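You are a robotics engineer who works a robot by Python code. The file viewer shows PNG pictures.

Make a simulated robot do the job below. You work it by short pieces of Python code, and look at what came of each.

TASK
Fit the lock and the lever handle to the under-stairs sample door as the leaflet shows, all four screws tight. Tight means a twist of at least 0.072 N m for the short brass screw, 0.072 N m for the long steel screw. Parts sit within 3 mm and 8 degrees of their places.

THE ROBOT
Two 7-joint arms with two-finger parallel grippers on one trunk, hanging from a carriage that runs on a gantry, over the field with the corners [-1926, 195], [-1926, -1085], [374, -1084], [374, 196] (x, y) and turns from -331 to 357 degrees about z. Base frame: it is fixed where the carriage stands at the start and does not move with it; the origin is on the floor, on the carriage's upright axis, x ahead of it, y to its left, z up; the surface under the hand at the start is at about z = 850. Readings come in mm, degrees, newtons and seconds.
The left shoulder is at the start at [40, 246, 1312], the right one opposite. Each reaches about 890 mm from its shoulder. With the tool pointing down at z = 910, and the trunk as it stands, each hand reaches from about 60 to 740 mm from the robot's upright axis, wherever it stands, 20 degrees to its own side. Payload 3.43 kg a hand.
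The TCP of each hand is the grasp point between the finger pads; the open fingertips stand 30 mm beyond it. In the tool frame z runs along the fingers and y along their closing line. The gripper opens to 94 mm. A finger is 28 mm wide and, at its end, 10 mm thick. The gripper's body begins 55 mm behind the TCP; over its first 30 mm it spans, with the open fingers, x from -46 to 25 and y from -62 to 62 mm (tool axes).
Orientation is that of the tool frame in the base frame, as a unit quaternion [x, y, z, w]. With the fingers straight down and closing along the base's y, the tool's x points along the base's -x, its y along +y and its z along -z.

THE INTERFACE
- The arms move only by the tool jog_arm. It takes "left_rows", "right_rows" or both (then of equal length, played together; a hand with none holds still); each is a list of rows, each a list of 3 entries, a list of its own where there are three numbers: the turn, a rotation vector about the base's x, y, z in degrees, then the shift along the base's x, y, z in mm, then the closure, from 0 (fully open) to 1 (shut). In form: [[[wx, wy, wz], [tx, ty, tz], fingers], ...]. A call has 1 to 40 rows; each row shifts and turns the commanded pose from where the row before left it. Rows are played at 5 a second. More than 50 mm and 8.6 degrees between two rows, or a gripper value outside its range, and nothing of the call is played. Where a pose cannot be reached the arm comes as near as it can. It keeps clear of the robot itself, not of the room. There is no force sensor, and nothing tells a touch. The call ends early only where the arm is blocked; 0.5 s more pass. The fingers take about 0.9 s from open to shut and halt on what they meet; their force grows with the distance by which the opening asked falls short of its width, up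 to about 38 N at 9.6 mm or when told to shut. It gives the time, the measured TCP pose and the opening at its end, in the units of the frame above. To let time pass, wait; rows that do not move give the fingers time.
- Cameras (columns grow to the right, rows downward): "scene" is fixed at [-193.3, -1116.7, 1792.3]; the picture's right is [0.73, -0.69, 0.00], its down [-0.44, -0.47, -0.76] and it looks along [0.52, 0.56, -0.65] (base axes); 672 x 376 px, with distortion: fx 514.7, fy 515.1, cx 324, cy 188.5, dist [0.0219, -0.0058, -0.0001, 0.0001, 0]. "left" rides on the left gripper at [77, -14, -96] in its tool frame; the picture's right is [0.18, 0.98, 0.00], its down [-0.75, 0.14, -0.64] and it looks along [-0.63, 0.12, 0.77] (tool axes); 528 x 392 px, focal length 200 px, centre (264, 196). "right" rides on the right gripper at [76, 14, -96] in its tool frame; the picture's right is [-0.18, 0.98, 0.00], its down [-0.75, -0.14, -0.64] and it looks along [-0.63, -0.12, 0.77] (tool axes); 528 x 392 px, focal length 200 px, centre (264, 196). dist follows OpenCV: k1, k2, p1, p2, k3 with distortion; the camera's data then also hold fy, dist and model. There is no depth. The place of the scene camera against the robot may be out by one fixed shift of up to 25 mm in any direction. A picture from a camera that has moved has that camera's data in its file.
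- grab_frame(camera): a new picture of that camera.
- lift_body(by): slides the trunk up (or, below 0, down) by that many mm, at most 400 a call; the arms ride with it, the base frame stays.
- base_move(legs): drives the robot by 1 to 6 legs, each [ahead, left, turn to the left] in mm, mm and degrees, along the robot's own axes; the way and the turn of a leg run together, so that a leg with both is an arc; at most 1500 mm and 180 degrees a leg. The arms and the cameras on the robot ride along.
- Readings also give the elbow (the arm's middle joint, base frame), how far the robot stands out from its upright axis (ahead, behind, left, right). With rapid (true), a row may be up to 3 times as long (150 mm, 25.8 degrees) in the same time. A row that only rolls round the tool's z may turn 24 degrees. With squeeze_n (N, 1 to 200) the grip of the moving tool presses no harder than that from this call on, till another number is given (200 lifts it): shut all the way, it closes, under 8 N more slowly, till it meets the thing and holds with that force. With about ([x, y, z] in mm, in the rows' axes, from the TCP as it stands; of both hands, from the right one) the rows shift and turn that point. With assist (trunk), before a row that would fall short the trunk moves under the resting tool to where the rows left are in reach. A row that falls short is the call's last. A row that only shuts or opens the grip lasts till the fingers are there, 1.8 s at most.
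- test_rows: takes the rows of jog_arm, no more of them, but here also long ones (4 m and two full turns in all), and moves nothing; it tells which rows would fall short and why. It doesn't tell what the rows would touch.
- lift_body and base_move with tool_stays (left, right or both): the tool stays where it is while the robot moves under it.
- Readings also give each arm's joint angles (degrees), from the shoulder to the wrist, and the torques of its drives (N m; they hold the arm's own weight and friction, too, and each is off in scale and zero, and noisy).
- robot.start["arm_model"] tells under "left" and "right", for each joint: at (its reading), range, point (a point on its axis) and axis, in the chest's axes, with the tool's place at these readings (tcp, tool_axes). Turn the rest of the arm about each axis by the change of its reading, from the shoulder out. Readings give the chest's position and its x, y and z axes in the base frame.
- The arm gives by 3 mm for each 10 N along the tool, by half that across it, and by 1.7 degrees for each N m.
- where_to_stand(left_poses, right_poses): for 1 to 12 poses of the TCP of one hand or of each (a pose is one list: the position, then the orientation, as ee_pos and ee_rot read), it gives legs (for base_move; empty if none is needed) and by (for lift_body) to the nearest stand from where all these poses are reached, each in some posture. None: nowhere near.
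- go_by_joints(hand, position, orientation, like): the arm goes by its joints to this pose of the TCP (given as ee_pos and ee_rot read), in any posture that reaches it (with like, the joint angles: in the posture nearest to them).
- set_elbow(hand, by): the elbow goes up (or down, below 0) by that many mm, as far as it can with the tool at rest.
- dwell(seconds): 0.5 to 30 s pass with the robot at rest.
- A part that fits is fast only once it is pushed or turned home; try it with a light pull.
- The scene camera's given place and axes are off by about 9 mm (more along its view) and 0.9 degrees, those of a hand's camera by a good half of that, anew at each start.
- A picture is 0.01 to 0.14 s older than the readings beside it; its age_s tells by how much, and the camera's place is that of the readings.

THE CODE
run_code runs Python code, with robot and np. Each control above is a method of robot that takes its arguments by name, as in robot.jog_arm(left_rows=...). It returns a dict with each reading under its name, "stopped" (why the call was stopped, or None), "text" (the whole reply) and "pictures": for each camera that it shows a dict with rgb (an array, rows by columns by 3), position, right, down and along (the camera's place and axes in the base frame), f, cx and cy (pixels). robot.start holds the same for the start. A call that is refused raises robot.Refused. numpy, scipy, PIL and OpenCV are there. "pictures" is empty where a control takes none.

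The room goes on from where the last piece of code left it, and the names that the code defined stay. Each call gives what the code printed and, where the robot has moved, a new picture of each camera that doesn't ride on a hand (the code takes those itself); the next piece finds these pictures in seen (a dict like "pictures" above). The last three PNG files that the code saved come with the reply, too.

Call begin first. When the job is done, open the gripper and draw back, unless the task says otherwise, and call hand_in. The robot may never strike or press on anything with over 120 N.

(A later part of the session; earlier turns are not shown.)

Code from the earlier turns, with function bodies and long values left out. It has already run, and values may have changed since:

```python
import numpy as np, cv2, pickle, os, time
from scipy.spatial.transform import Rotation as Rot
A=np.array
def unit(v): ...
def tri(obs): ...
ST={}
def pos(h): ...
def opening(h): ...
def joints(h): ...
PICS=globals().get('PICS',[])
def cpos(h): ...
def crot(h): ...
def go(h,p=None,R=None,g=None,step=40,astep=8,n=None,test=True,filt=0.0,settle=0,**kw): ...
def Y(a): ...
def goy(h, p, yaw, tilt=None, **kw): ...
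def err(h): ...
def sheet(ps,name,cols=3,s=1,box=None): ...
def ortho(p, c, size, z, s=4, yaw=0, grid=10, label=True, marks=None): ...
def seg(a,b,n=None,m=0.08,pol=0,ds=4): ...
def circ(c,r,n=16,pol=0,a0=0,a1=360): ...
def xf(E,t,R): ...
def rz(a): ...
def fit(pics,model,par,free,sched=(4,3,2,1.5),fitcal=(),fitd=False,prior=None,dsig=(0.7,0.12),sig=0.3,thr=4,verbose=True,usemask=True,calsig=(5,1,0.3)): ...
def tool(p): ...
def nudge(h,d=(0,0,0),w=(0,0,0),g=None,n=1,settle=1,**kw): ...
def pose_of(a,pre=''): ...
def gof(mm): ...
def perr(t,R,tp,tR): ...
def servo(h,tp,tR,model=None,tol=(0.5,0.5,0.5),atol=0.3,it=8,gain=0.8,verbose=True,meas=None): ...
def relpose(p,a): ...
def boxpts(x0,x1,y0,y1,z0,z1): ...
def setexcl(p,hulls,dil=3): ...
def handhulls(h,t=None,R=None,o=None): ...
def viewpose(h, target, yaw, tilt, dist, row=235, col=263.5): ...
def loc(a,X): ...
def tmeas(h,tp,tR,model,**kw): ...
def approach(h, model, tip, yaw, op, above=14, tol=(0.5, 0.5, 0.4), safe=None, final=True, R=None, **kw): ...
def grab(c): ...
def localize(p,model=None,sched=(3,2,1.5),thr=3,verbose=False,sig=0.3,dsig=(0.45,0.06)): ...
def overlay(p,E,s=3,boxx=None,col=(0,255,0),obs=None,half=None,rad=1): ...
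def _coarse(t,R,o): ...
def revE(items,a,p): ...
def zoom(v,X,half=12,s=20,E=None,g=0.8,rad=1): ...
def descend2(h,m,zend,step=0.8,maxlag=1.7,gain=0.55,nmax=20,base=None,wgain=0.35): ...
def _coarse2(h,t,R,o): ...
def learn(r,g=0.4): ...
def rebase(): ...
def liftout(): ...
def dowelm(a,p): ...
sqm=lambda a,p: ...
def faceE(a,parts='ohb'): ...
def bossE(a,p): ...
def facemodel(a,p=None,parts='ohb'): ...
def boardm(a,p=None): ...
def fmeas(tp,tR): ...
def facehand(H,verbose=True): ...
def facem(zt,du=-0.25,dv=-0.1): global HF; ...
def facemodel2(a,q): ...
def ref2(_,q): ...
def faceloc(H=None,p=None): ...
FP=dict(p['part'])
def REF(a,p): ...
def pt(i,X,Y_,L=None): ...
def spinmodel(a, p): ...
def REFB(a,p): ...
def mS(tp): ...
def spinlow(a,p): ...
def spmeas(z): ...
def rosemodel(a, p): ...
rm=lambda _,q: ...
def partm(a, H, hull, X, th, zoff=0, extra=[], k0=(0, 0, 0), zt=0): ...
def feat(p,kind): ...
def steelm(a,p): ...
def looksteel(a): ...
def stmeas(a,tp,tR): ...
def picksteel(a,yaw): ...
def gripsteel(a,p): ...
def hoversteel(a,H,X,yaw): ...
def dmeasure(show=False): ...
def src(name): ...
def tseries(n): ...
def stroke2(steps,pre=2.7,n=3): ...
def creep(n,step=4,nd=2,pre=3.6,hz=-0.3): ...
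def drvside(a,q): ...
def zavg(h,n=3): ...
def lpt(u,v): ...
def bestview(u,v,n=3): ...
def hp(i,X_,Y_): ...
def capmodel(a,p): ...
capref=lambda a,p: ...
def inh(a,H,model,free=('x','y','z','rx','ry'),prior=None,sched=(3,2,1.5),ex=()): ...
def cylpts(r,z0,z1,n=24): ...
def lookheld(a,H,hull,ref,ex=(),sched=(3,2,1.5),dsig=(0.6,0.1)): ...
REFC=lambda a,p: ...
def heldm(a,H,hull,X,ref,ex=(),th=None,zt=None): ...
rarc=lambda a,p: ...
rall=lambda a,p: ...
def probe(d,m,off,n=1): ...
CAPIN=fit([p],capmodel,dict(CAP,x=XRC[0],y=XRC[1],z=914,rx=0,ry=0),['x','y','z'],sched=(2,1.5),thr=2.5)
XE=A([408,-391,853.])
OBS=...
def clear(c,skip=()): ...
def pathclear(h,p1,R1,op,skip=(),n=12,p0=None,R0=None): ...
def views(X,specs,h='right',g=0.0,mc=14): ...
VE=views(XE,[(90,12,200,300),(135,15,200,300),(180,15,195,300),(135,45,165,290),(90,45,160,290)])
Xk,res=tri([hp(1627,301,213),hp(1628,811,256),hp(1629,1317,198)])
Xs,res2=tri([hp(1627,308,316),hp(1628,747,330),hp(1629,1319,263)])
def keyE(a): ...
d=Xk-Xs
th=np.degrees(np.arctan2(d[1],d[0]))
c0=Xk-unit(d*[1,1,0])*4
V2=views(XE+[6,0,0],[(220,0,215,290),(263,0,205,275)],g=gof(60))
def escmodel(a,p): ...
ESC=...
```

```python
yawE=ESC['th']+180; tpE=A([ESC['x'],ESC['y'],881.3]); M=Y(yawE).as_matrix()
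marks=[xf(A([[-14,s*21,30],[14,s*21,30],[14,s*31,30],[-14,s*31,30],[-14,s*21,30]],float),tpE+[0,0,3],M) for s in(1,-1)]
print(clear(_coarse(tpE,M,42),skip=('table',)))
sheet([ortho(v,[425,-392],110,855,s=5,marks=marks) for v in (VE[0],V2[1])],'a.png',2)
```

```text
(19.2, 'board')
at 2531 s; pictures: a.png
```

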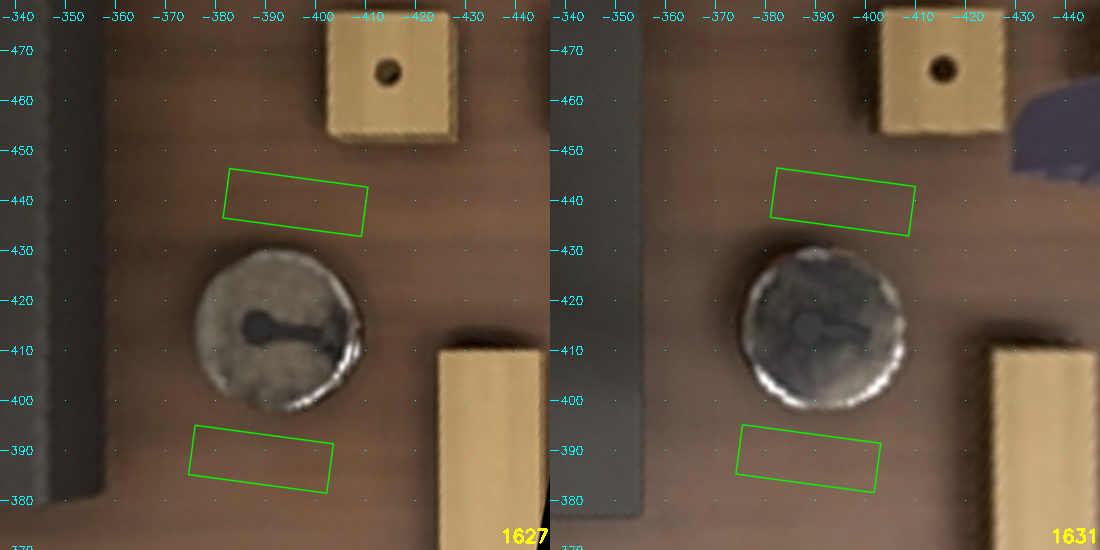

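```python
escref=lambda a,p: escmodel(ESC,p)
p=approach('right',escref,[ESC['x'],ESC['y'],851.5],yawE,42,above=14,tol=(0.5,0.5,0.45))
print(tool(p)[0],pos('right'),opening('right'),err('right'),ST['right_joint torques'])
sheet([overlay(p,escmodel(ESC,p),7,(195,170,335,280))],'a.png',1)
```

```text
servo 3 e [-0.17  0.56 -0.67] w [ 0.24 -0.21  0.24] (51, 0.16, [0.17, 0.22, 0.31]) id 1635
servo 9 e [-0.66 -0.01 -1.16] w [0.29 0.24 0.04] (54, 0.11, [0.16, 0.2, 0.27]) id 1645
[ 414.53 -392.33  882.66] [ 414.2 -391.2  883.6] 42.1 (array([0.61, 0.08, 0.71]), array([ 0.09, -0.22, -0.24])) [14.55, 0.19, 5.33, 3.81, -0.17, 0.05, 0.1]
at 2541 s; pictures: scene, a.png
```

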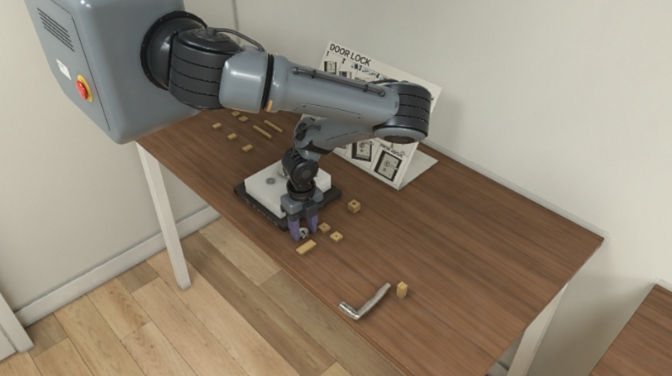

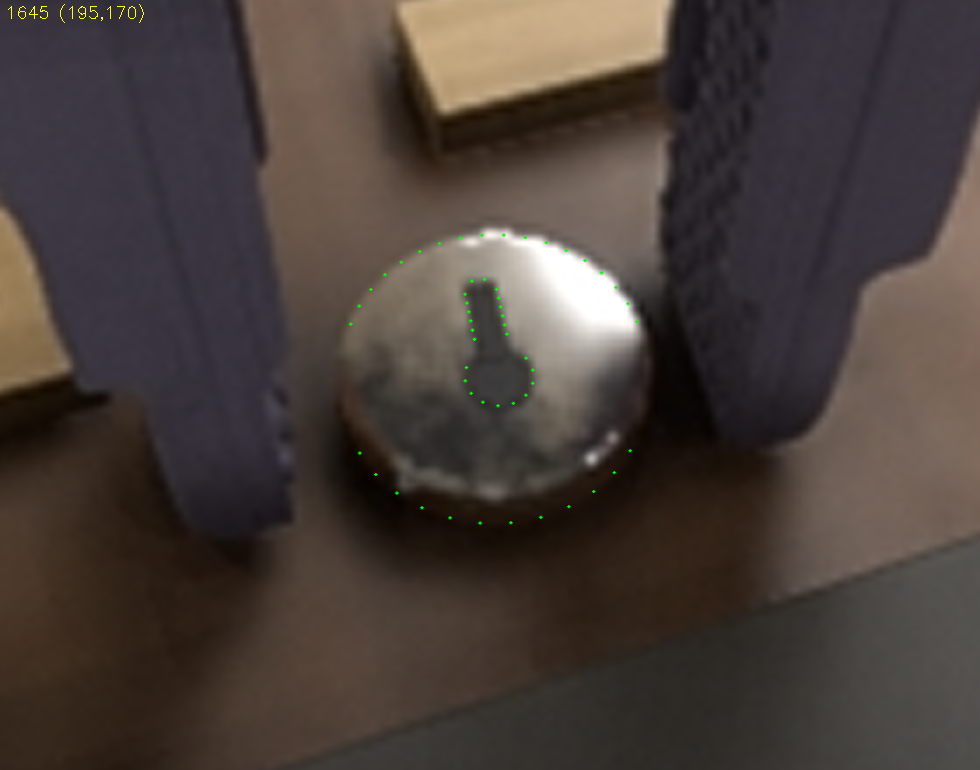

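```python
me=tmeas('right',A([ESC['x'],ESC['y'],881.4]),Y(yawE),escref)
for k in range(5):
    p,e,w=me(); print(e,pos('right'),A(ST['right_joint torques'])[[0,2,3]])
    if -0.45<e[2]<0.6 and abs(e[0])<0.9: break
    nudge('right',[e[0]*0.4,e[1]*0.4,np.clip(e[2]*0.6,-0.7,0.7)])
He0=relpose(p,ESC); print(He0[0])
nudge('right',g=gof(36),settle=2); nudge('right',g=1.0,settle=5,squeeze_n=10); print(opening('right')); nudge('right',g=1.0,settle=3,squeeze_n=200); print(opening('right'))
FR=('x','y','z','th','rx','ry')
p1,b,H1=inh(ESC,He0,escmodel,free=FR,prior=dict(z=0.6,rx=0.7,ry=0.7),sched=(2,1.5,1.2))
nudge('right',[0,0,12],n=3); go('right',cpos('right')+[0,0,100],step=15,settle=2,filt=0.6)
p2,b2_,H2=inh(ESC,H1,escmodel,free=FR,prior=dict(z=0.6,rx=0.7,ry=0.7),sched=(2,1.5,1.2)); print(opening('right'))
sheet([overlay(p1,escmodel(b,p1),8,(215,180,315,270)),overlay(p2,escmodel(b2_,p2),8,(215,180,315,270))],'a.png',2)
```

```text
[-0.66  0.03 -1.22] [ 414.2 -391.2  883.6] [14.55  5.33  3.81]
[ 0.33  0.24 -0.31] [ 412.2 -391.9  882.4] [14.98  5.75  3.31]
[ 0.4   0.09 31.67]
31.5
30.9
n 45 med|r| 0.12 x=412.95(0.10) y=-391.82(0.26) z=851.01(0.40) th=82.78(0.77) rx=-0.27(0.54) ry=0.14(0.57)
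H [ 0.56 -0.36 31.34] axis [0.05 0.45] x [ 1.   -0.01  0.  ]
n 49 med|r| 0.19 x=413.91(0.10) y=-392.23(0.25) z=963.01(0.39) th=83.10(0.78) rx=-0.82(0.54) ry=-0.11(0.57)
H [ 0.73 -0.3  31.02] axis [0.58 0.2 ] x [ 1.   -0.02  0.01]
30.9
at 2548 s; pictures: scene, a.png
```

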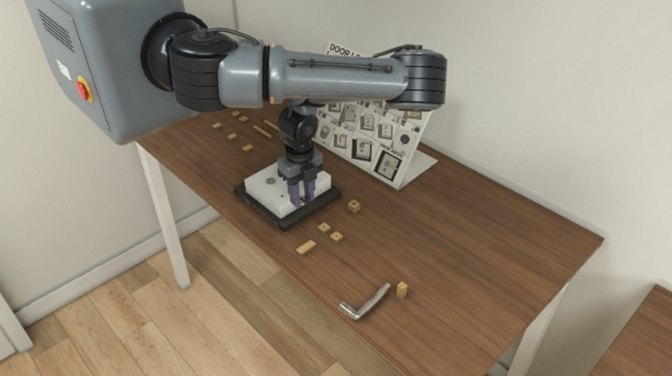

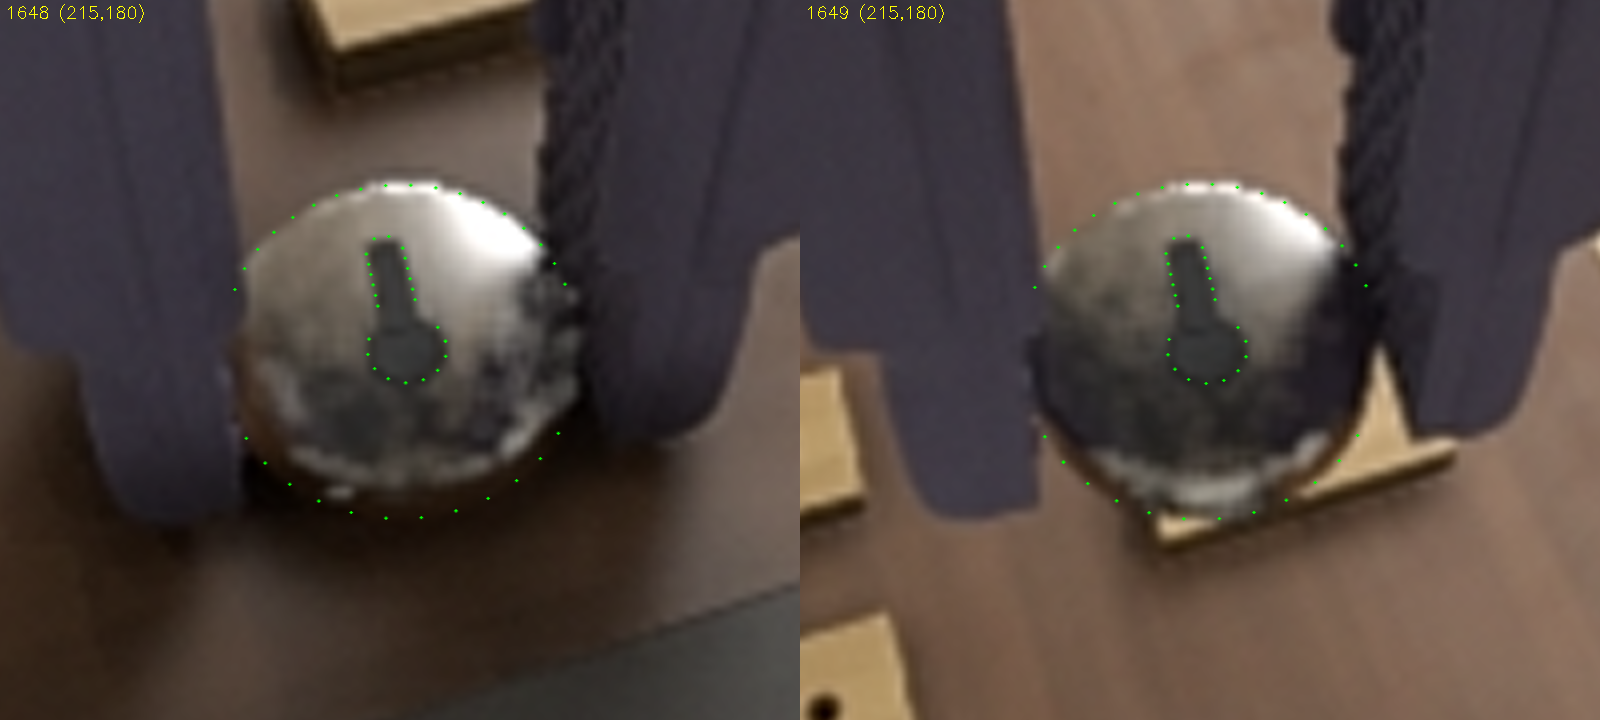

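```python
HESC=(A([0.55,-0.3,31.4]),rz(-0.5)@np.round(H1[1])); ESCHULL=cylpts(16.5,0,7)
XBo=loc(FP,[FP['bu'],FP['bv'],0]); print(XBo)
goy('right',[XBo[0],XBo[1],995],180,step=20,filt=0.6)
go('right',[XBo[0]-0.5,XBo[1],980],Y(180),step=10,settle=2,filt=0.6)
EXC=[xf(cylpts(28,0,14),[500,-231.4,914],np.eye(3)),xf(boxpts(-5,5,-5,5,0,33),[499.5,-231.5,914],np.eye(3))]
p,b=lookheld(ESC,HESC,ESCHULL,REF,EXC); print(p['loc'],p['d'],pose_of(b)[0],b['th'],b['rx'],b['ry'],joints('right'))
print(src('bossE')[1])
sheet([overlay(p,np.vstack([REF({},p),escmodel(b,p),bossE(FP,p)]),3)],'a.png',1); sheet([zoom(p,XBo,30,12,E=bossE(FP,p))],'b.png',1)
```

```text
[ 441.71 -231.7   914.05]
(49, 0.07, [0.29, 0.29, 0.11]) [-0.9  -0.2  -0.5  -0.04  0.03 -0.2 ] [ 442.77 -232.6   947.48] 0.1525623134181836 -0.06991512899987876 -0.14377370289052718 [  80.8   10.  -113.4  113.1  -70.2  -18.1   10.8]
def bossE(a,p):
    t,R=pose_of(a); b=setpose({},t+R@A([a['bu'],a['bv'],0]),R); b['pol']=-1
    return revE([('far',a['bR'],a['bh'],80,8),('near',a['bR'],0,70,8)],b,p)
at 2552 s; pictures: scene, a.png, b.png
```

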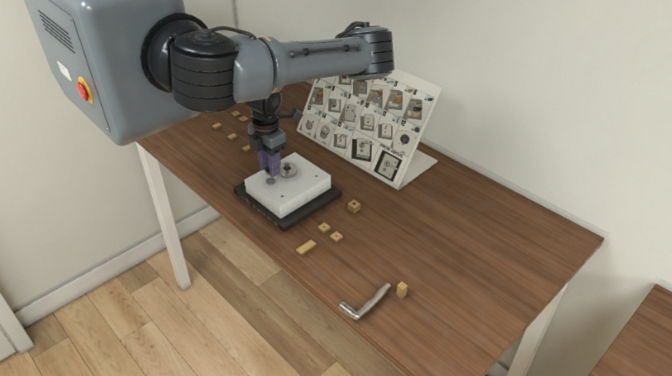

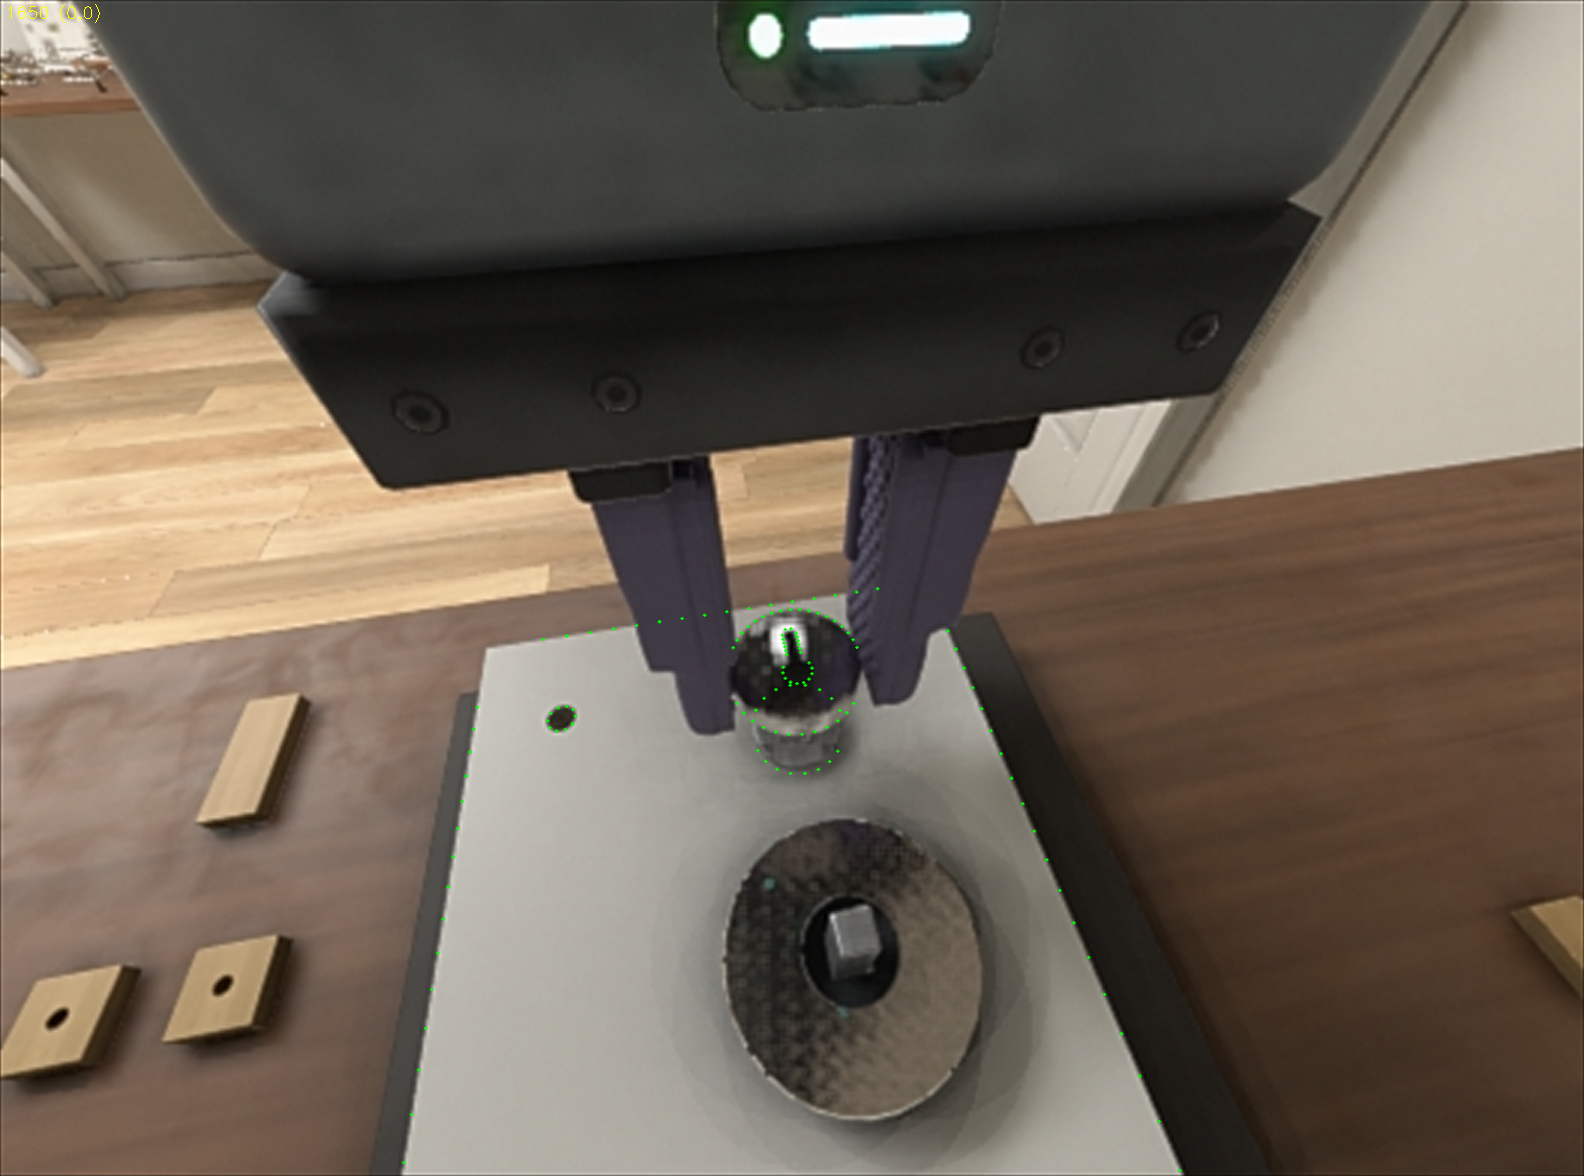

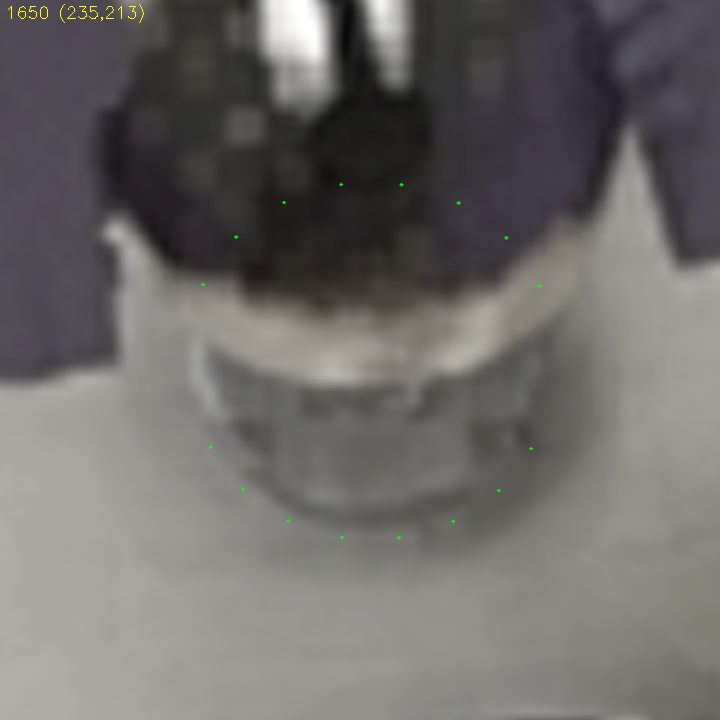

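```python
bm=lambda a,p: revE([('far',a['R'],a['H'],85,12),('near',a['R'],0,60,8)],a,p)
BS=fit([PICS[i] for i in (1563,1564,1379,1311,1509)],bm,dict(x=XBo[0],y=XBo[1],z=914.06,th=0,R=12.6,H=3.5),['x','y','R','H'],sched=(1.5,1.2),thr=3)
hm=lambda a,p: revE([('near',a['rh'],a['H'],80,12),('far',a['Rt'],a['H'],80,20),('near',a['R'],a['H']-1.0,60,14)],a,p)
c2=fit([p],hm,dict(CAPIN,z=914.0),['x','y'],sched=(2,1.5))
mk=lambda zt=None: heldm(ESC,HESC,ESCHULL,XBo,REF,EXC,th=0.0,zt=zt)
nudge('right',[-1,0.9,-16],n=4)
p,e,w=servo('right',None,None,meas=mk(930),tol=(0.8,0.8,1.5),atol=0.5,gain=0.6)
nudge('right',[e[0]*.5,e[1]*.5,-8],n=4)
p,e,w=servo('right',None,None,meas=mk(921.5),tol=(0.45,0.45,0.9),atol=0.45,gain=0.6)
c2=fit([p],hm,dict(CAPIN,z=914.0),['x','y'],sched=(2,1.5))
sheet([zoom(PICS[i],XBo,22,10,E=bm(BS,PICS[i])) for i in (1563,1379,1509)],'b.png',3)
sheet([overlay(p,np.vstack([REF({},p),escmodel(p['b'],p),hm(c2,p)]),5,(130,160,400,392))],'a.png',1)
```

```text
n 98 med|r| 0.11 x=441.72(0.07) y=-231.79(0.06) R=12.09(0.05) H=3.88(0.09)
n 44 med|r| 0.24 x=500.09(0.04) y=-231.27(0.05)
servo 1 e [0.14 0.06 0.48] w [ 0.07  0.13 -0.19] (49, 0.08, [0.27, 0.26, 0.1]) id 1652
servo 1 e [-0.41  0.01 -0.39] w [ 0.13 -0.02 -0.16] (49, 0.08, [0.25, 0.25, 0.09]) id 1654
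n 45 med|r| 0.34 x=500.25(0.03) y=-231.18(0.05)
at 2555 s; pictures: scene, b.png, a.png
```

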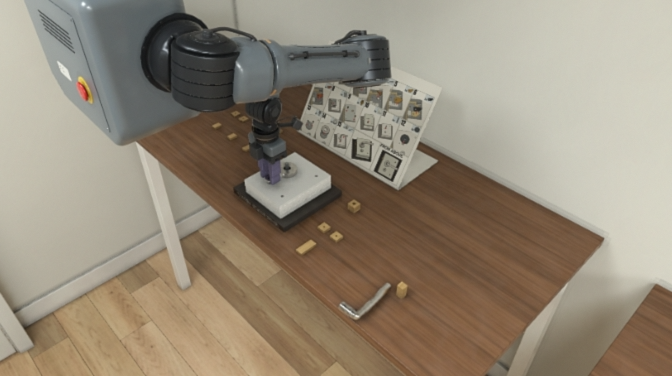

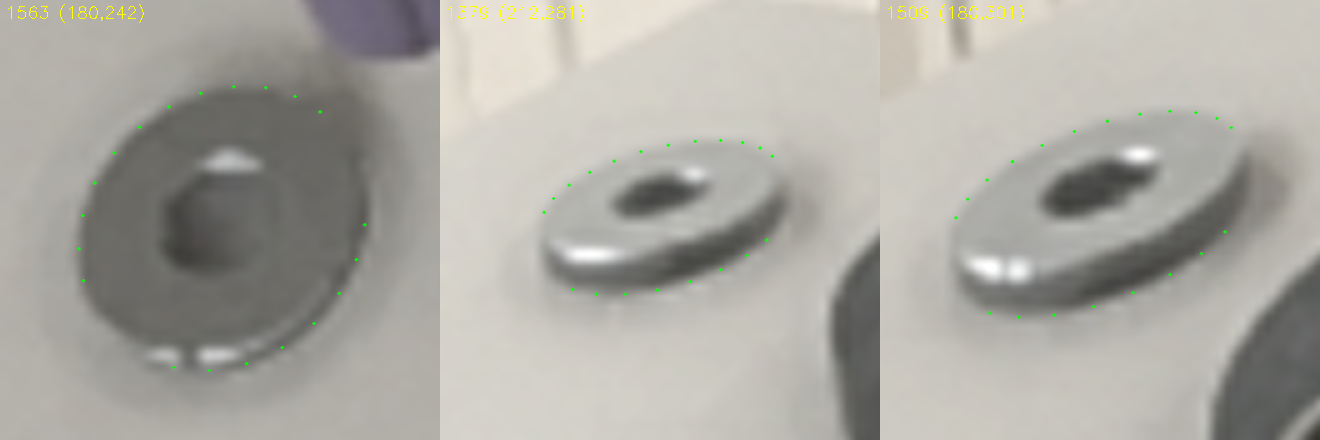

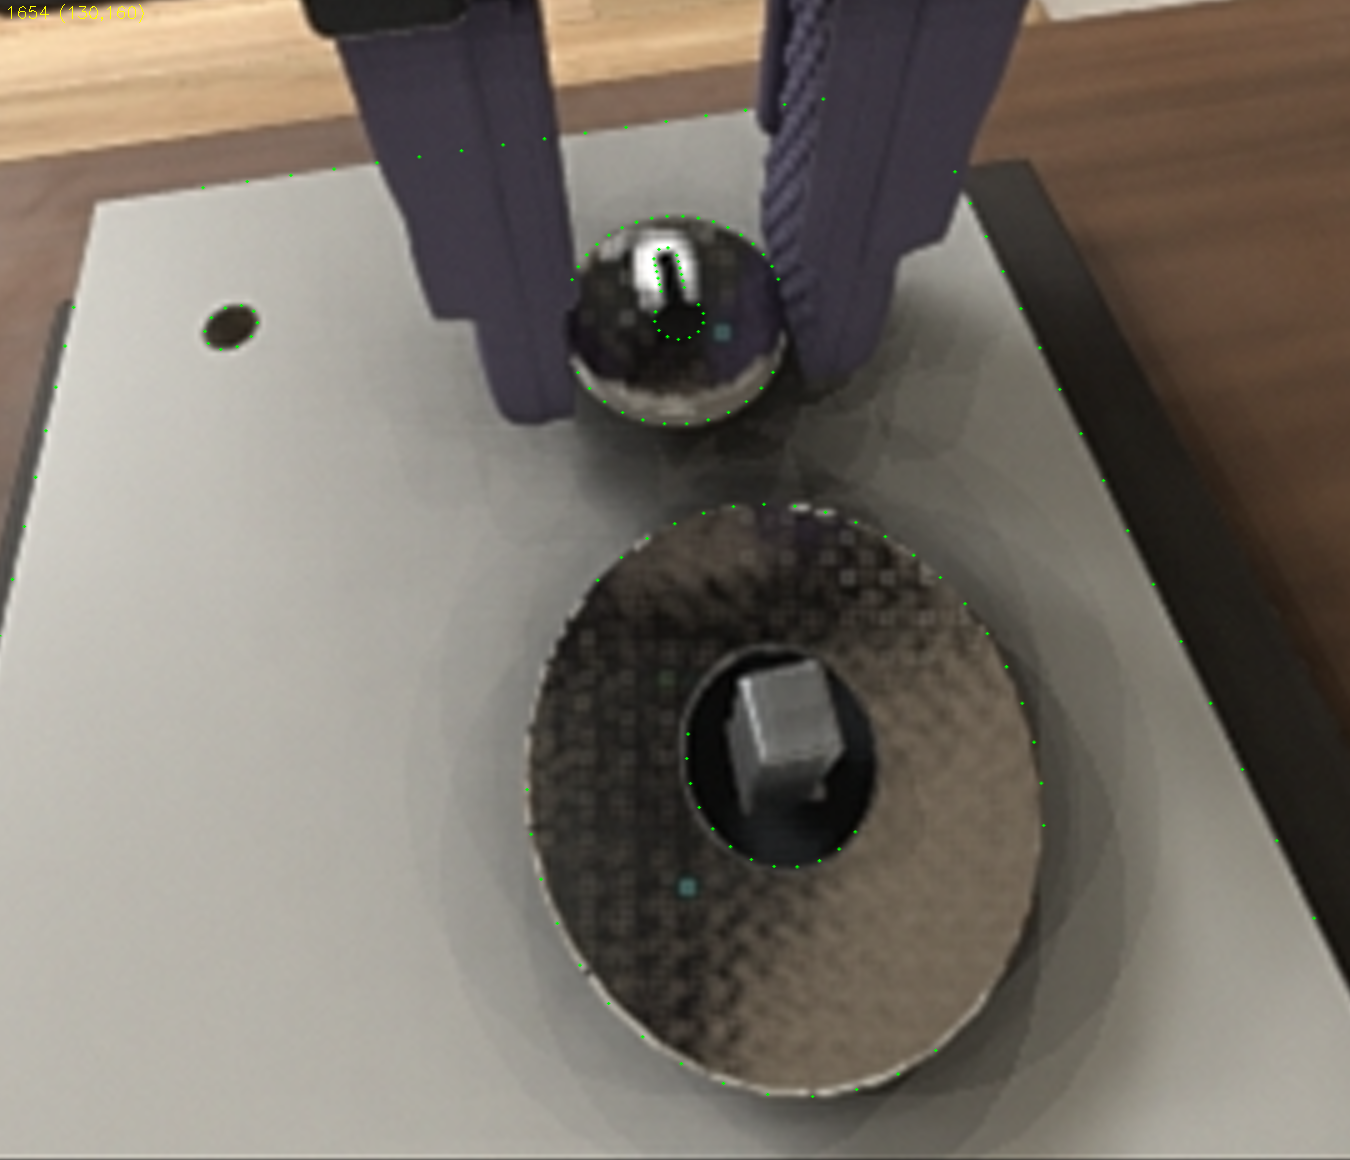

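```python
m=mk()
p,lag,off=descend2('right',m,913.4,step=0.7,maxlag=2.6,nmax=18,gain=0.45)
sheet([overlay(p,escmodel(p['b'],p),8,(205,175,325,285))],'a.png',1)
```

```text
0 1656 tip [ -0.53  -0.82 919.77] w [0.03 0.08] lag -1.4 [16.6   7.54  1.99 -0.05  0.04] 30.9
1 1657 tip [ -0.42   0.62 919.75] w [-0.02  0.11] lag -0.0 [16.4   7.72  1.87 -0.21  0.1 ] 30.9
2 1658 tip [ -0.49   0.62 919.72] w [-0.01  0.11] lag 0.7 [16.75  7.64  2.19 -0.08  0.08] 30.9
3 1659 tip [  0.03  -0.05 918.59] w [-0.05  0.09] lag -0.1 [17.07  7.67  1.94  0.    0.02] 30.9
4 1660 tip [ -0.51  -0.75 917.41] w [0.09 0.05] lag -0.5 [16.32  7.61  2.39 -0.06  0.07] 30.9
5 1661 tip [  0.05  -0.02 917.23] w [0.07 0.11] lag 0.2 [16.46  7.68  2.15 -0.11  0.08] 30.9
6 1662 tip [  0.01   0.02 917.21] w [0.06 0.12] lag 0.7 [16.89  7.68  2.06 -0.09  0.06] 30.9
7 1663 tip [  0.49   0.27 915.77] w [-0.27 -0.16] lag -0.0 [16.54  7.6   2.02 -0.02  0.04] 30.9
8 1664 tip [  0.14   0.3  915.58] w [-0.29 -0.17] lag 0.5 [16.33  7.51  1.68  0.    0.03] 30.9
9 1665 tip [ -0.18  -0.06 914.82] w [ 0.01 -0.15] lag 0.4 [17.13  7.41  1.79  0.29  0.  ] 30.9
10 1666 tip [ -0.22  -0.07 914.81] w [ 0.04 -0.22] lag 1.1 [15.69  6.93 -0.08  0.33  0.02] 30.9
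11 1667 tip [ -0.3   -0.09 914.78] w [ 0.06 -0.13] lag 1.7 [16.45  6.64  0.66  0.49  0.07] 30.9
12 1668 tip [ -0.22  -0.06 914.77] w [-0.01 -0.11] lag 2.4 [16.35  6.1  -0.22  0.15  0.06] 30.9
13 1669 tip [ -0.2   -0.05 914.75] w [-0.08 -0.14] lag 3.1 [15.59  5.52 -0.7   0.26  0.01] 30.9
at 2563 s; pictures: scene, a.png
```

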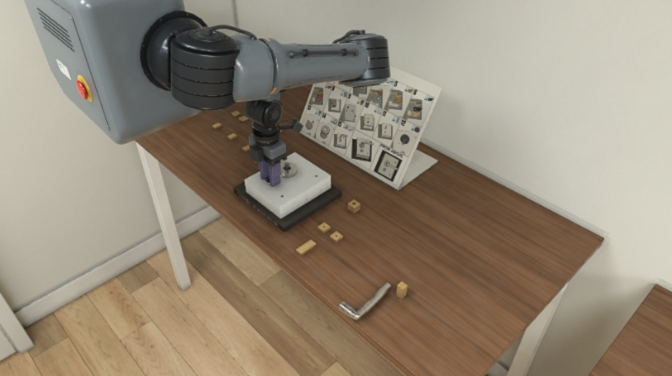

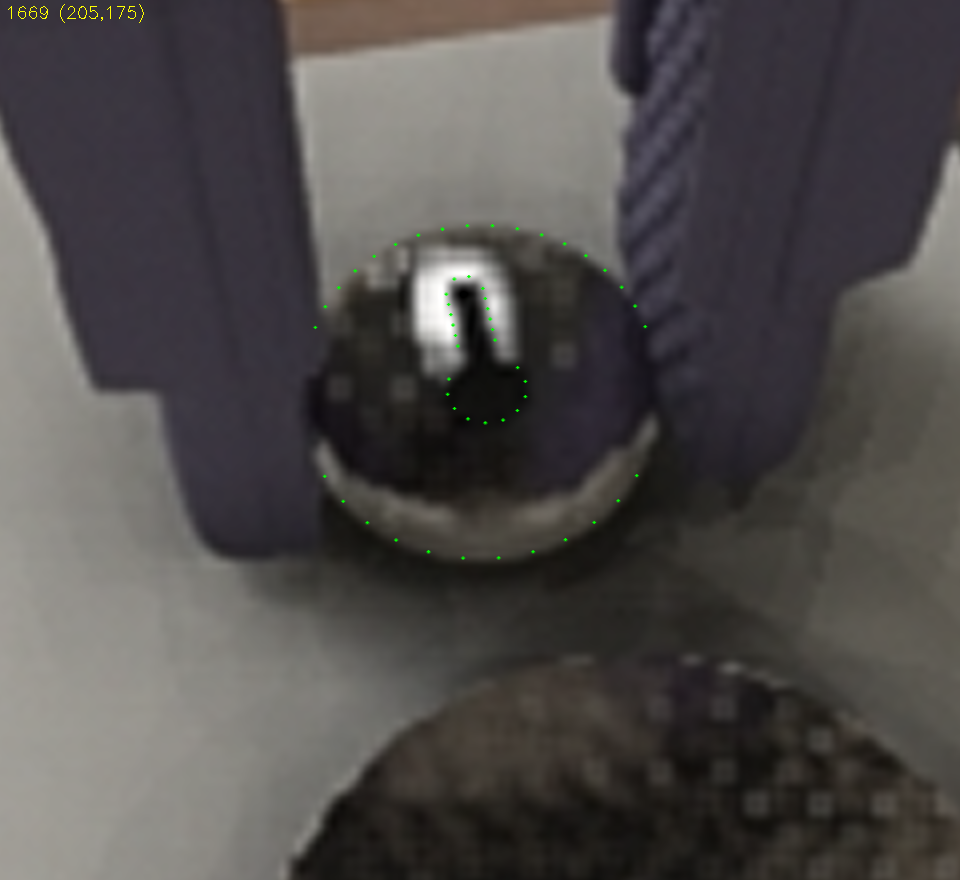

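```python
for k in range(9):
    p,lag=probe(-0.8,m,off)
    if lag>7.5: break
p2,b2_,H2=inh(ESC,HESC,escmodel,free=FR,prior=dict(z=0.6,rx=0.7,ry=0.7),sched=(2,1.5,1.2))
sheet([overlay(p,escmodel(p['b'],p),8,(205,175,325,285))],'a.png',1)
```

```text
1670 [ -0.17   0.04 914.76] [-0.19 -0.1 ] lag 3.9 [14.72  4.53 -0.49  0.12] 30.9
1671 [ -0.16   0.04 914.74] [-0.24 -0.11] lag 4.7 [14.86  4.6  -0.62  0.1 ] 30.9
1672 [ -0.16   0.05 914.73] [-0.29 -0.12] lag 5.5 [14.36  4.18 -0.89  0.18] 30.9
1673 [ -0.09   0.06 914.57] [-0.21 -0.02] lag 6.1 [13.44  3.75 -1.    0.41] 30.9
1674 [ -0.08   0.06 914.56] [-0.2  -0.01] lag 6.9 [13.4   3.8  -0.92  0.5 ] 30.9
1675 [ -0.01   0.06 913.57] [-0.18 -0.03] lag 6.7 [12.93  3.76 -1.31  0.51] 30.9
1676 [  0.24   0.07 912.66] [-0.16 -0.06] lag 6.6 [12.93  3.95 -1.06  0.48] 30.8
1677 [  0.23   0.05 912.53] [ 0.07 -0.07] lag 7.3 [13.09  3.98 -1.84  1.06] 30.8
1678 [  0.22   0.05 912.53] [ 0.07 -0.08] lag 8.1 [13.15  3.84 -1.87  0.97] 30.8
n 48 med|r| 0.22 x=441.69(0.25) y=-231.47(0.08) z=913.32(0.37) th=-1.00(0.90) rx=0.47(0.58) ry=1.06(0.52)
H [-0.4  -0.43 30.6 ] axis [1.05 0.5 ] x [1.   0.02 0.02]
at 2567 s; pictures: scene, a.png
```

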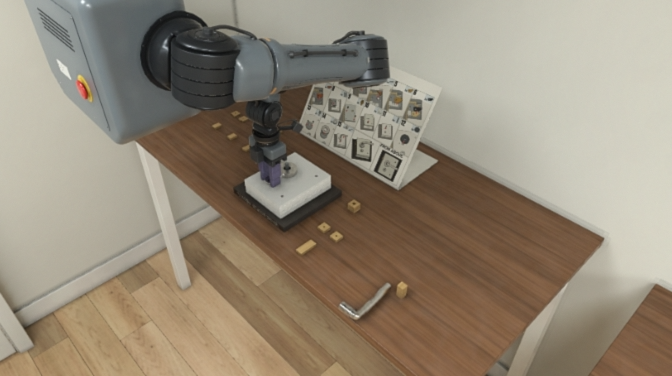

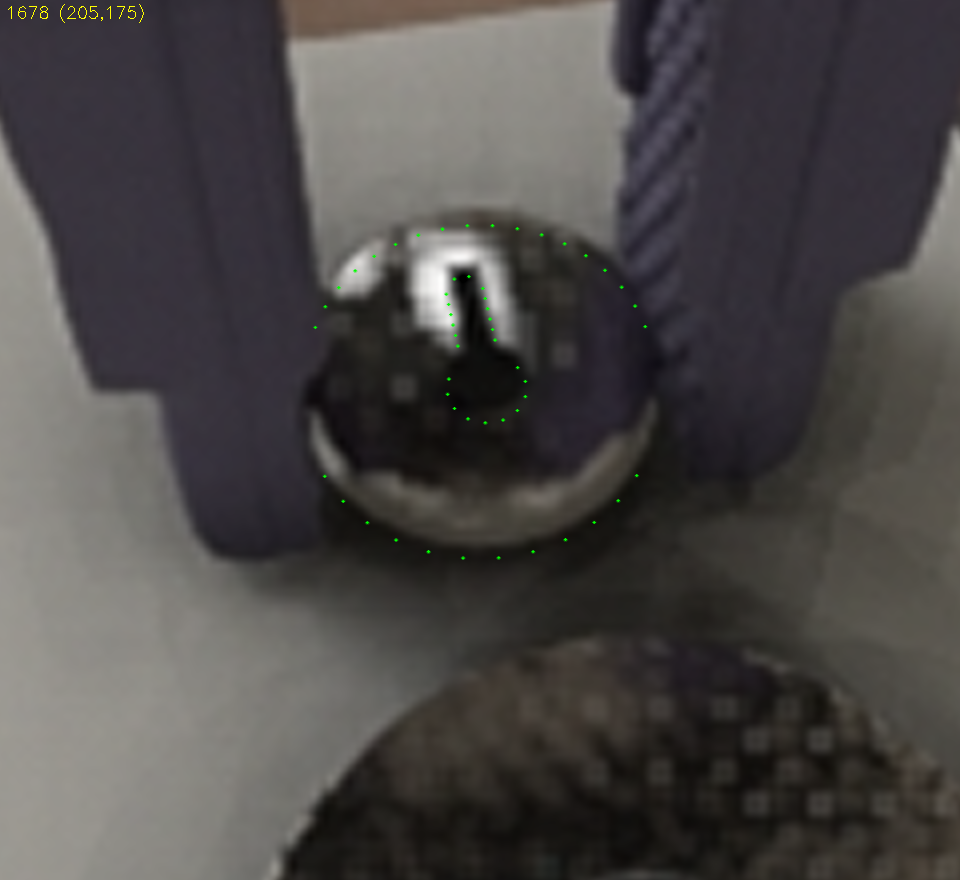

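```python
p,lag=probe(lag-1.0,m,off,n=3)
nudge('right',g=gof(35),settle=4); nudge('right',g=gof(42),settle=2)
nudge('right',[0,0,50],n=6,settle=1); go('right',cpos('right')+[0,0,10],g=gof(60),filt=0.7,settle=1)
OBS['boss']=(425,459,-249,-215,921.5)
XE2=A([XBo[0],XBo[1],917.])
VS=views(XE2,[(150,20,190,290),(110,55,170,290),(75,60,170,290)],g=0.0)
ims=[]
for v in VS:
    t,R=tool(v); setexcl(v,handhulls('right',t,R)[:4]+EXC+[xf(ESCHULL,[XBo[0],XBo[1],914],np.eye(3))],1); localize(v,lambda a,p:REF(a,p),dsig=(0.6,0.1)); v.pop('excl'); print(v['loc'])
ESCIN=fit(VS,escmodel,dict(ESC,x=XBo[0],y=XBo[1],z=914.3,th=0,rx=0,ry=0),['x','y','z','th','rx','ry'],sched=(2,1.5,1.2),thr=2.5)
sheet([zoom(v,XE2,30,10,E=escmodel(ESCIN,v)) for v in VS]+[zoom(v,XE2,30,10) for v in VS],'a.png',3)
```

```text
1680 [  0.24   0.04 912.56] [-0.   -0.07] lag 1.0 [17.02  7.24  0.49 -0.04] 30.9
1681 (150, 20, 190, 290) [ 445. -227. 1010.] (51.6, 'cover') [  78.4   19.6 -105.5  108.7  -65.7    1.4   26.2]
skipped (110, 55, 170, 290) (10.8, 'spindle')
1682 (75, 60, 170, 290) [ 438. -273.  982.] (19.2, 'spindle') [ 39.8  59.7 -97.4 121.8  -2.6  -4.4  37.5]
(50, 0.06, [0.28, 0.28, 0.18])
(59, 0.1, [0.12, 0.14, 0.13])
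n 107 med|r| 0.13 x=442.51(0.06) y=-231.42(0.07) z=914.59(0.04) th=-0.33(0.84) rx=1.07(0.21) ry=-0.14(0.25)
at 2578 s; pictures: scene, a.png
```

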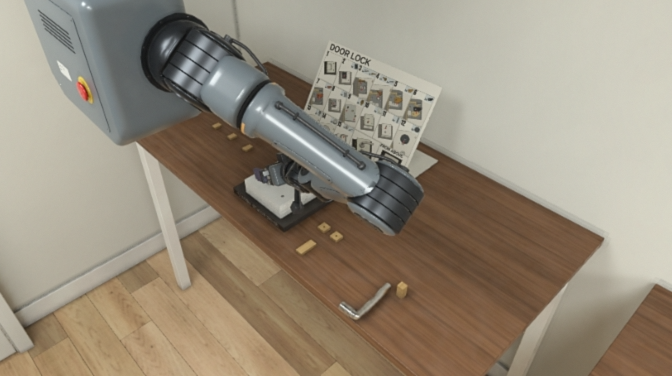

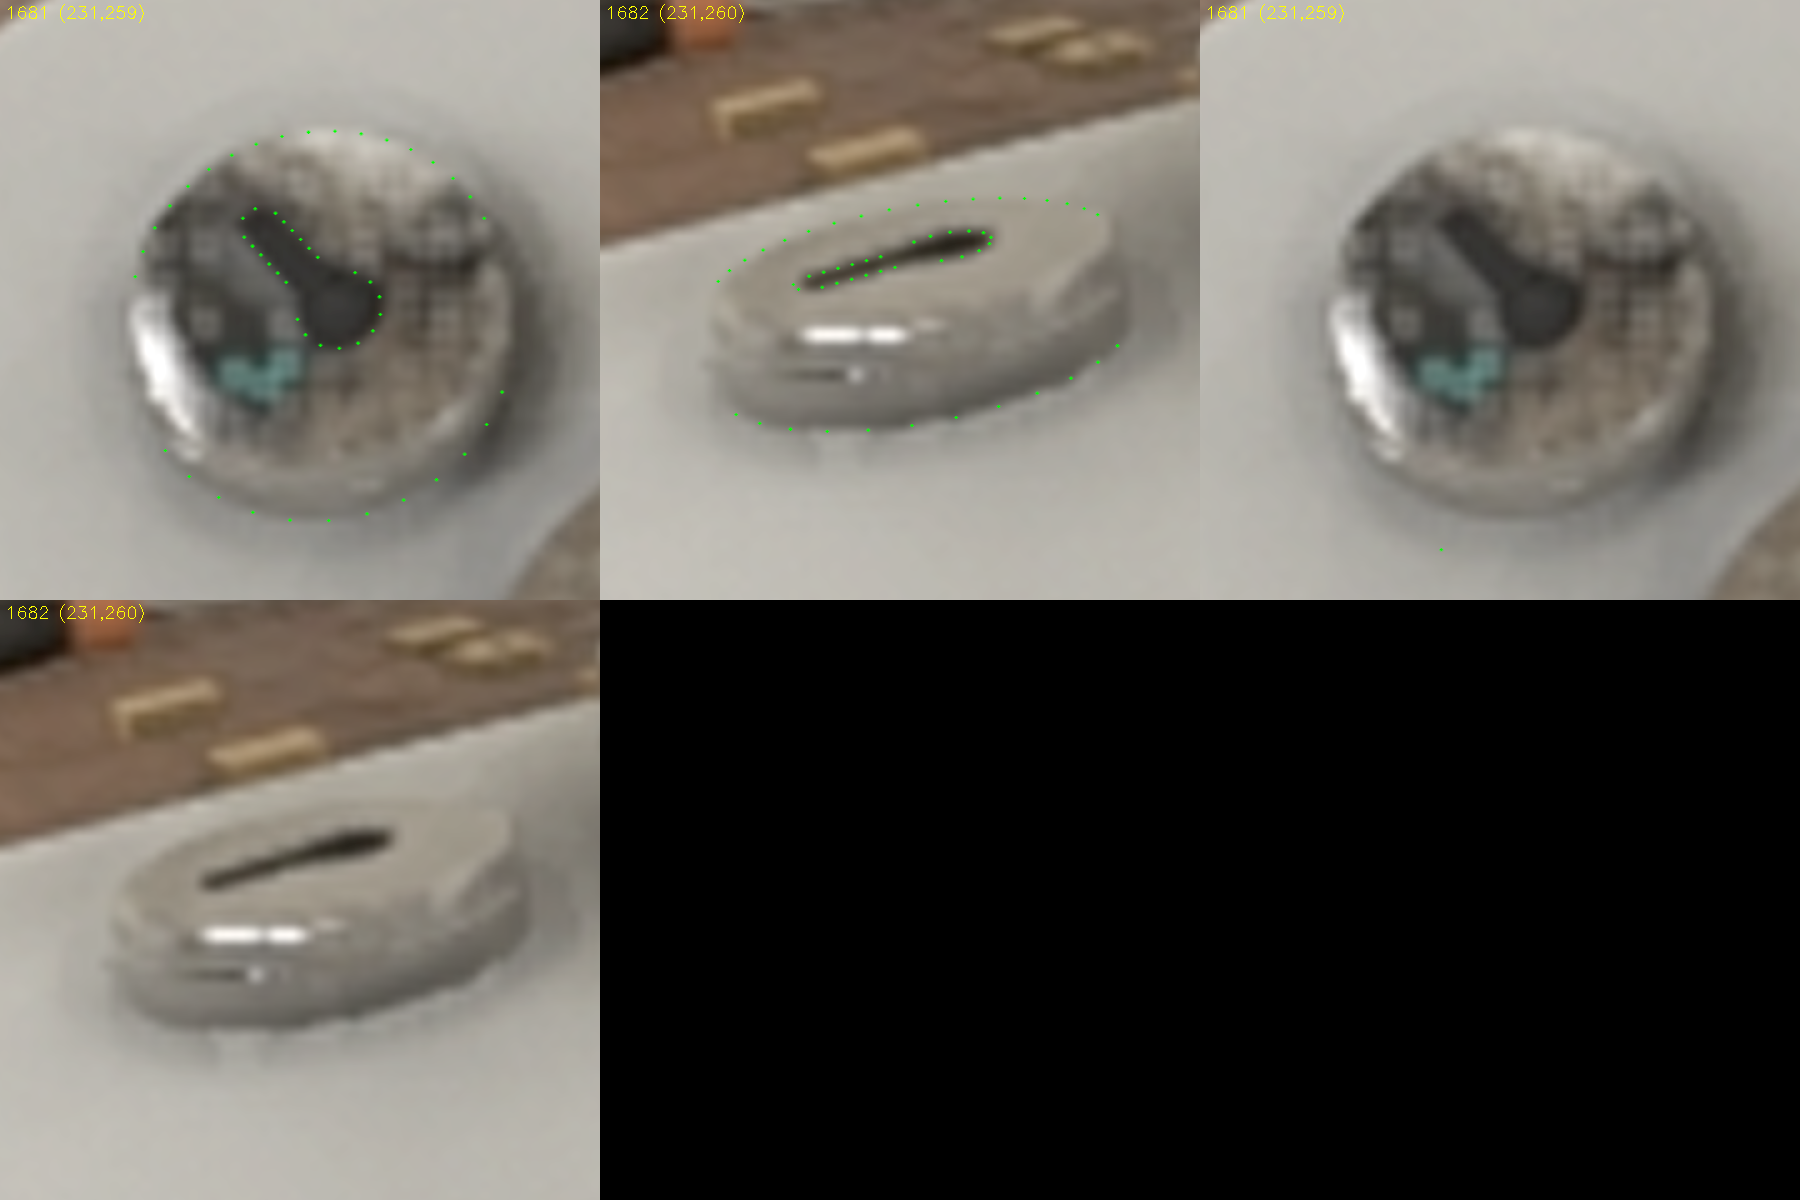

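```python
print(pathclear('right',[XBo[0],XBo[1]-20,1030],Y(120),94))
go('right',[XBo[0],XBo[1]-20,1030],Y(120),0.0,step=15,astep=6,filt=0.6)
goy('right',[XBo[0]+0.5,XBo[1],975],180,g=1.0,settle=4,filt=0.6)
ESCX=[xf(ESCHULL,[XBo[0],XBo[1],914],np.eye(3))]
def toolm(X,R,ex,zt=None):
    def m():
        p=grab('right'); t,Rr=tool(p); setexcl(p,handhulls('right',t,Rr)[:4]+list(ex),1); localize(p,REF,dsig=(0.6,0.1)); p.pop('excl')
        if p['loc'][1]>0.4 or p['loc'][0]<20: raise RuntimeError('poor fit %s'%(p['loc'],))
        t,Rr=tool(p); e,w=perr(t,Rr,[X[0],X[1],t[2] if zt is None else zt+30],R); p['z']=t[2]-30; p['tip']=np.round([-e[0],-e[1],t[2]-30],2); return p,e,w
    return m
nudge('right',[0,0,-19],n=4)
XP=A([442.3,-231.5])
p,e,w=servo('right',None,None,meas=toolm(XP,Y(180),EXC+ESCX,zt=925),tol=(0.8,0.8,1.0),atol=0.5,gain=0.6)
m=toolm(XP,Y(180),EXC+ESCX)
p,lag,off=descend2('right',m,919,step=0.8,maxlag=2.2,nmax=12,gain=0.3)
for k in range(10):
    p,lag=probe(-0.9,m,off)
    if lag>9: break
p,lag=probe(lag+15,m,off,n=5)
```

```text
(30.8, 'spindle')
servo 1 e [ 0.1  -0.06 -0.03] w [-0.36 -0.02  0.13] (50, 0.06, [0.25, 0.27, 0.09]) id 1684
0 1686 tip [ -0.07  -0.06 925.09] w [-0.36 -0.02] lag 0.9 [17.04  7.36  1.38 -0.07  0.05] 0.0
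1 1687 tip [  0.57   0.23 923.55] w [0.12 0.12] lag 0.1 [16.49  7.02  1.68 -0.01  0.1 ] 0.0
2 1688 tip [  0.31   0.23 922.47] w [0.06 0.04] lag -0.2 [16.74  7.3   1.3  -0.06  0.04] 0.0
3 1689 tip [ -0.48  -0.37 921.34] w [0.17 0.11] lag -0.5 [16.68  7.16  1.4  -0.05  0.03] 0.0
4 1690 tip [ -1.04   0.49 921.31] w [0.17 0.05] lag 0.4 [16.71  7.26  1.48 -0.11  0.03] 0.0
5 1691 tip [ -1.69   0.28 920.98] w [ 0.21 -0.04] lag 0.7 [17.5   6.93 -0.32  0.03  0.03] 0.0
6 1692 tip [ -1.5    0.11 921.01] w [-0.09 -0.1 ] lag 1.5 [16.25  6.08 -0.38  0.01  0.02] 0.0
7 1693 tip [ -1.35   0.23 920.93] w [-0.16 -0.08] lag 2.2 [16.76  6.39 -0.26  0.    0.04] 0.0
1694 [ -1.32   0.2  920.92] [-0.14 -0.17] lag 3.1 [17.62  6.05 -1.6   0.08] 0.0
1695 [ -1.28   0.21 920.86] [-0.16 -0.23] lag 4.0 [16.67  5.6  -2.09  0.1 ] 0.0
1696 [ -1.28   0.21 920.84] [-0.16 -0.23] lag 4.8 [16.02  4.93 -2.66  0.19] 0.0
1697 [ -1.21   0.22 920.83] [-0.16 -0.26] lag 5.7 [15.45  4.4  -3.    0.26] 0.0
1698 [ -1.18   0.22 920.81] [-0.16 -0.27] lag 6.6 [14.43  3.7  -3.79  0.38] 0.0
1699 [ -1.17   0.23 920.78] [-0.16 -0.28] lag 7.5 [14.54  3.36 -3.69  0.36] 0.0
1700 [ -1.14   0.21 920.77] [-0.21 -0.23] lag 8.4 [13.59  2.25 -3.4   0.29] 0.0
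1701 [ -1.17   0.15 920.71] [-0.31 -0.28] lag 9.2 [13.74  1.45 -4.31  0.01] 0.0
1702 [  2.41   0.37 934.45] [-0.12  0.04] lag -1.3 [16.71  7.17  1.05 -0.04] 0.0
at 2596 s; pictures: scene
```

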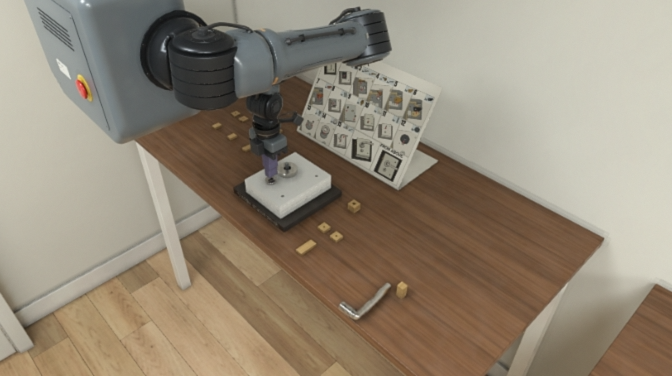

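```python
nudge('right',g=gof(42),settle=4)
p,e,w=servo('right',None,None,meas=toolm(XP,Y(180),EXC+ESCX,zt=926),tol=(0.8,0.8,1.0),atol=0.5,gain=0.6)
nudge('right',[0,0,-8],n=3)
p,e,w=servo('right',None,None,meas=toolm(XP,Y(180),EXC+ESCX,zt=916),tol=(0.7,0.45,0.6),atol=0.5,gain=0.6)
nudge('right',g=gof(36),settle=2); nudge('right',g=1.0,settle=10,squeeze_n=1.5); print(opening('right'))
ims=[]
def escz(p):
    t,R=tool(p); setexcl(p,handhulls('right',t,R)[:4],1); b=fit([p],escmodel,dict(ESCIN),['z'],sched=(3,2,1.5),thr=2.5,verbose=False); p.pop('excl'); return b['z']
for k in range(4):
    p,e,w=m(); print(p['tip'],'esc z %.2f'%escz(p),opening('right')); ims.append(zoom(p,XE2,40,6,E=escmodel(ESCIN,p)))
    if k<3: nudge('right',[0,0,0.9],settle=2)
sheet(ims,'a.png',4)
```

```text
servo 2 e [ 0.65  0.39 -0.03] w [ 0.16 -0.25 -0.  ] (48, 0.07, [0.26, 0.25, 0.09]) id 1705
servo 3 e [ 0.56 -0.39  0.07] w [-0.23  0.12 -0.03] (48, 0.07, [0.25, 0.24, 0.08]) id 1709
31.7
[ -0.43  -0.39 916.8 ] esc z 915.63 31.7
[ -0.46  -0.44 917.07] esc z 915.72 31.7
[ -0.45  -0.45 917.08] esc z 915.69 31.7
[  0.14  -0.36 918.33] esc z 915.43 31.7
at 2608 s; pictures: scene, a.png
```

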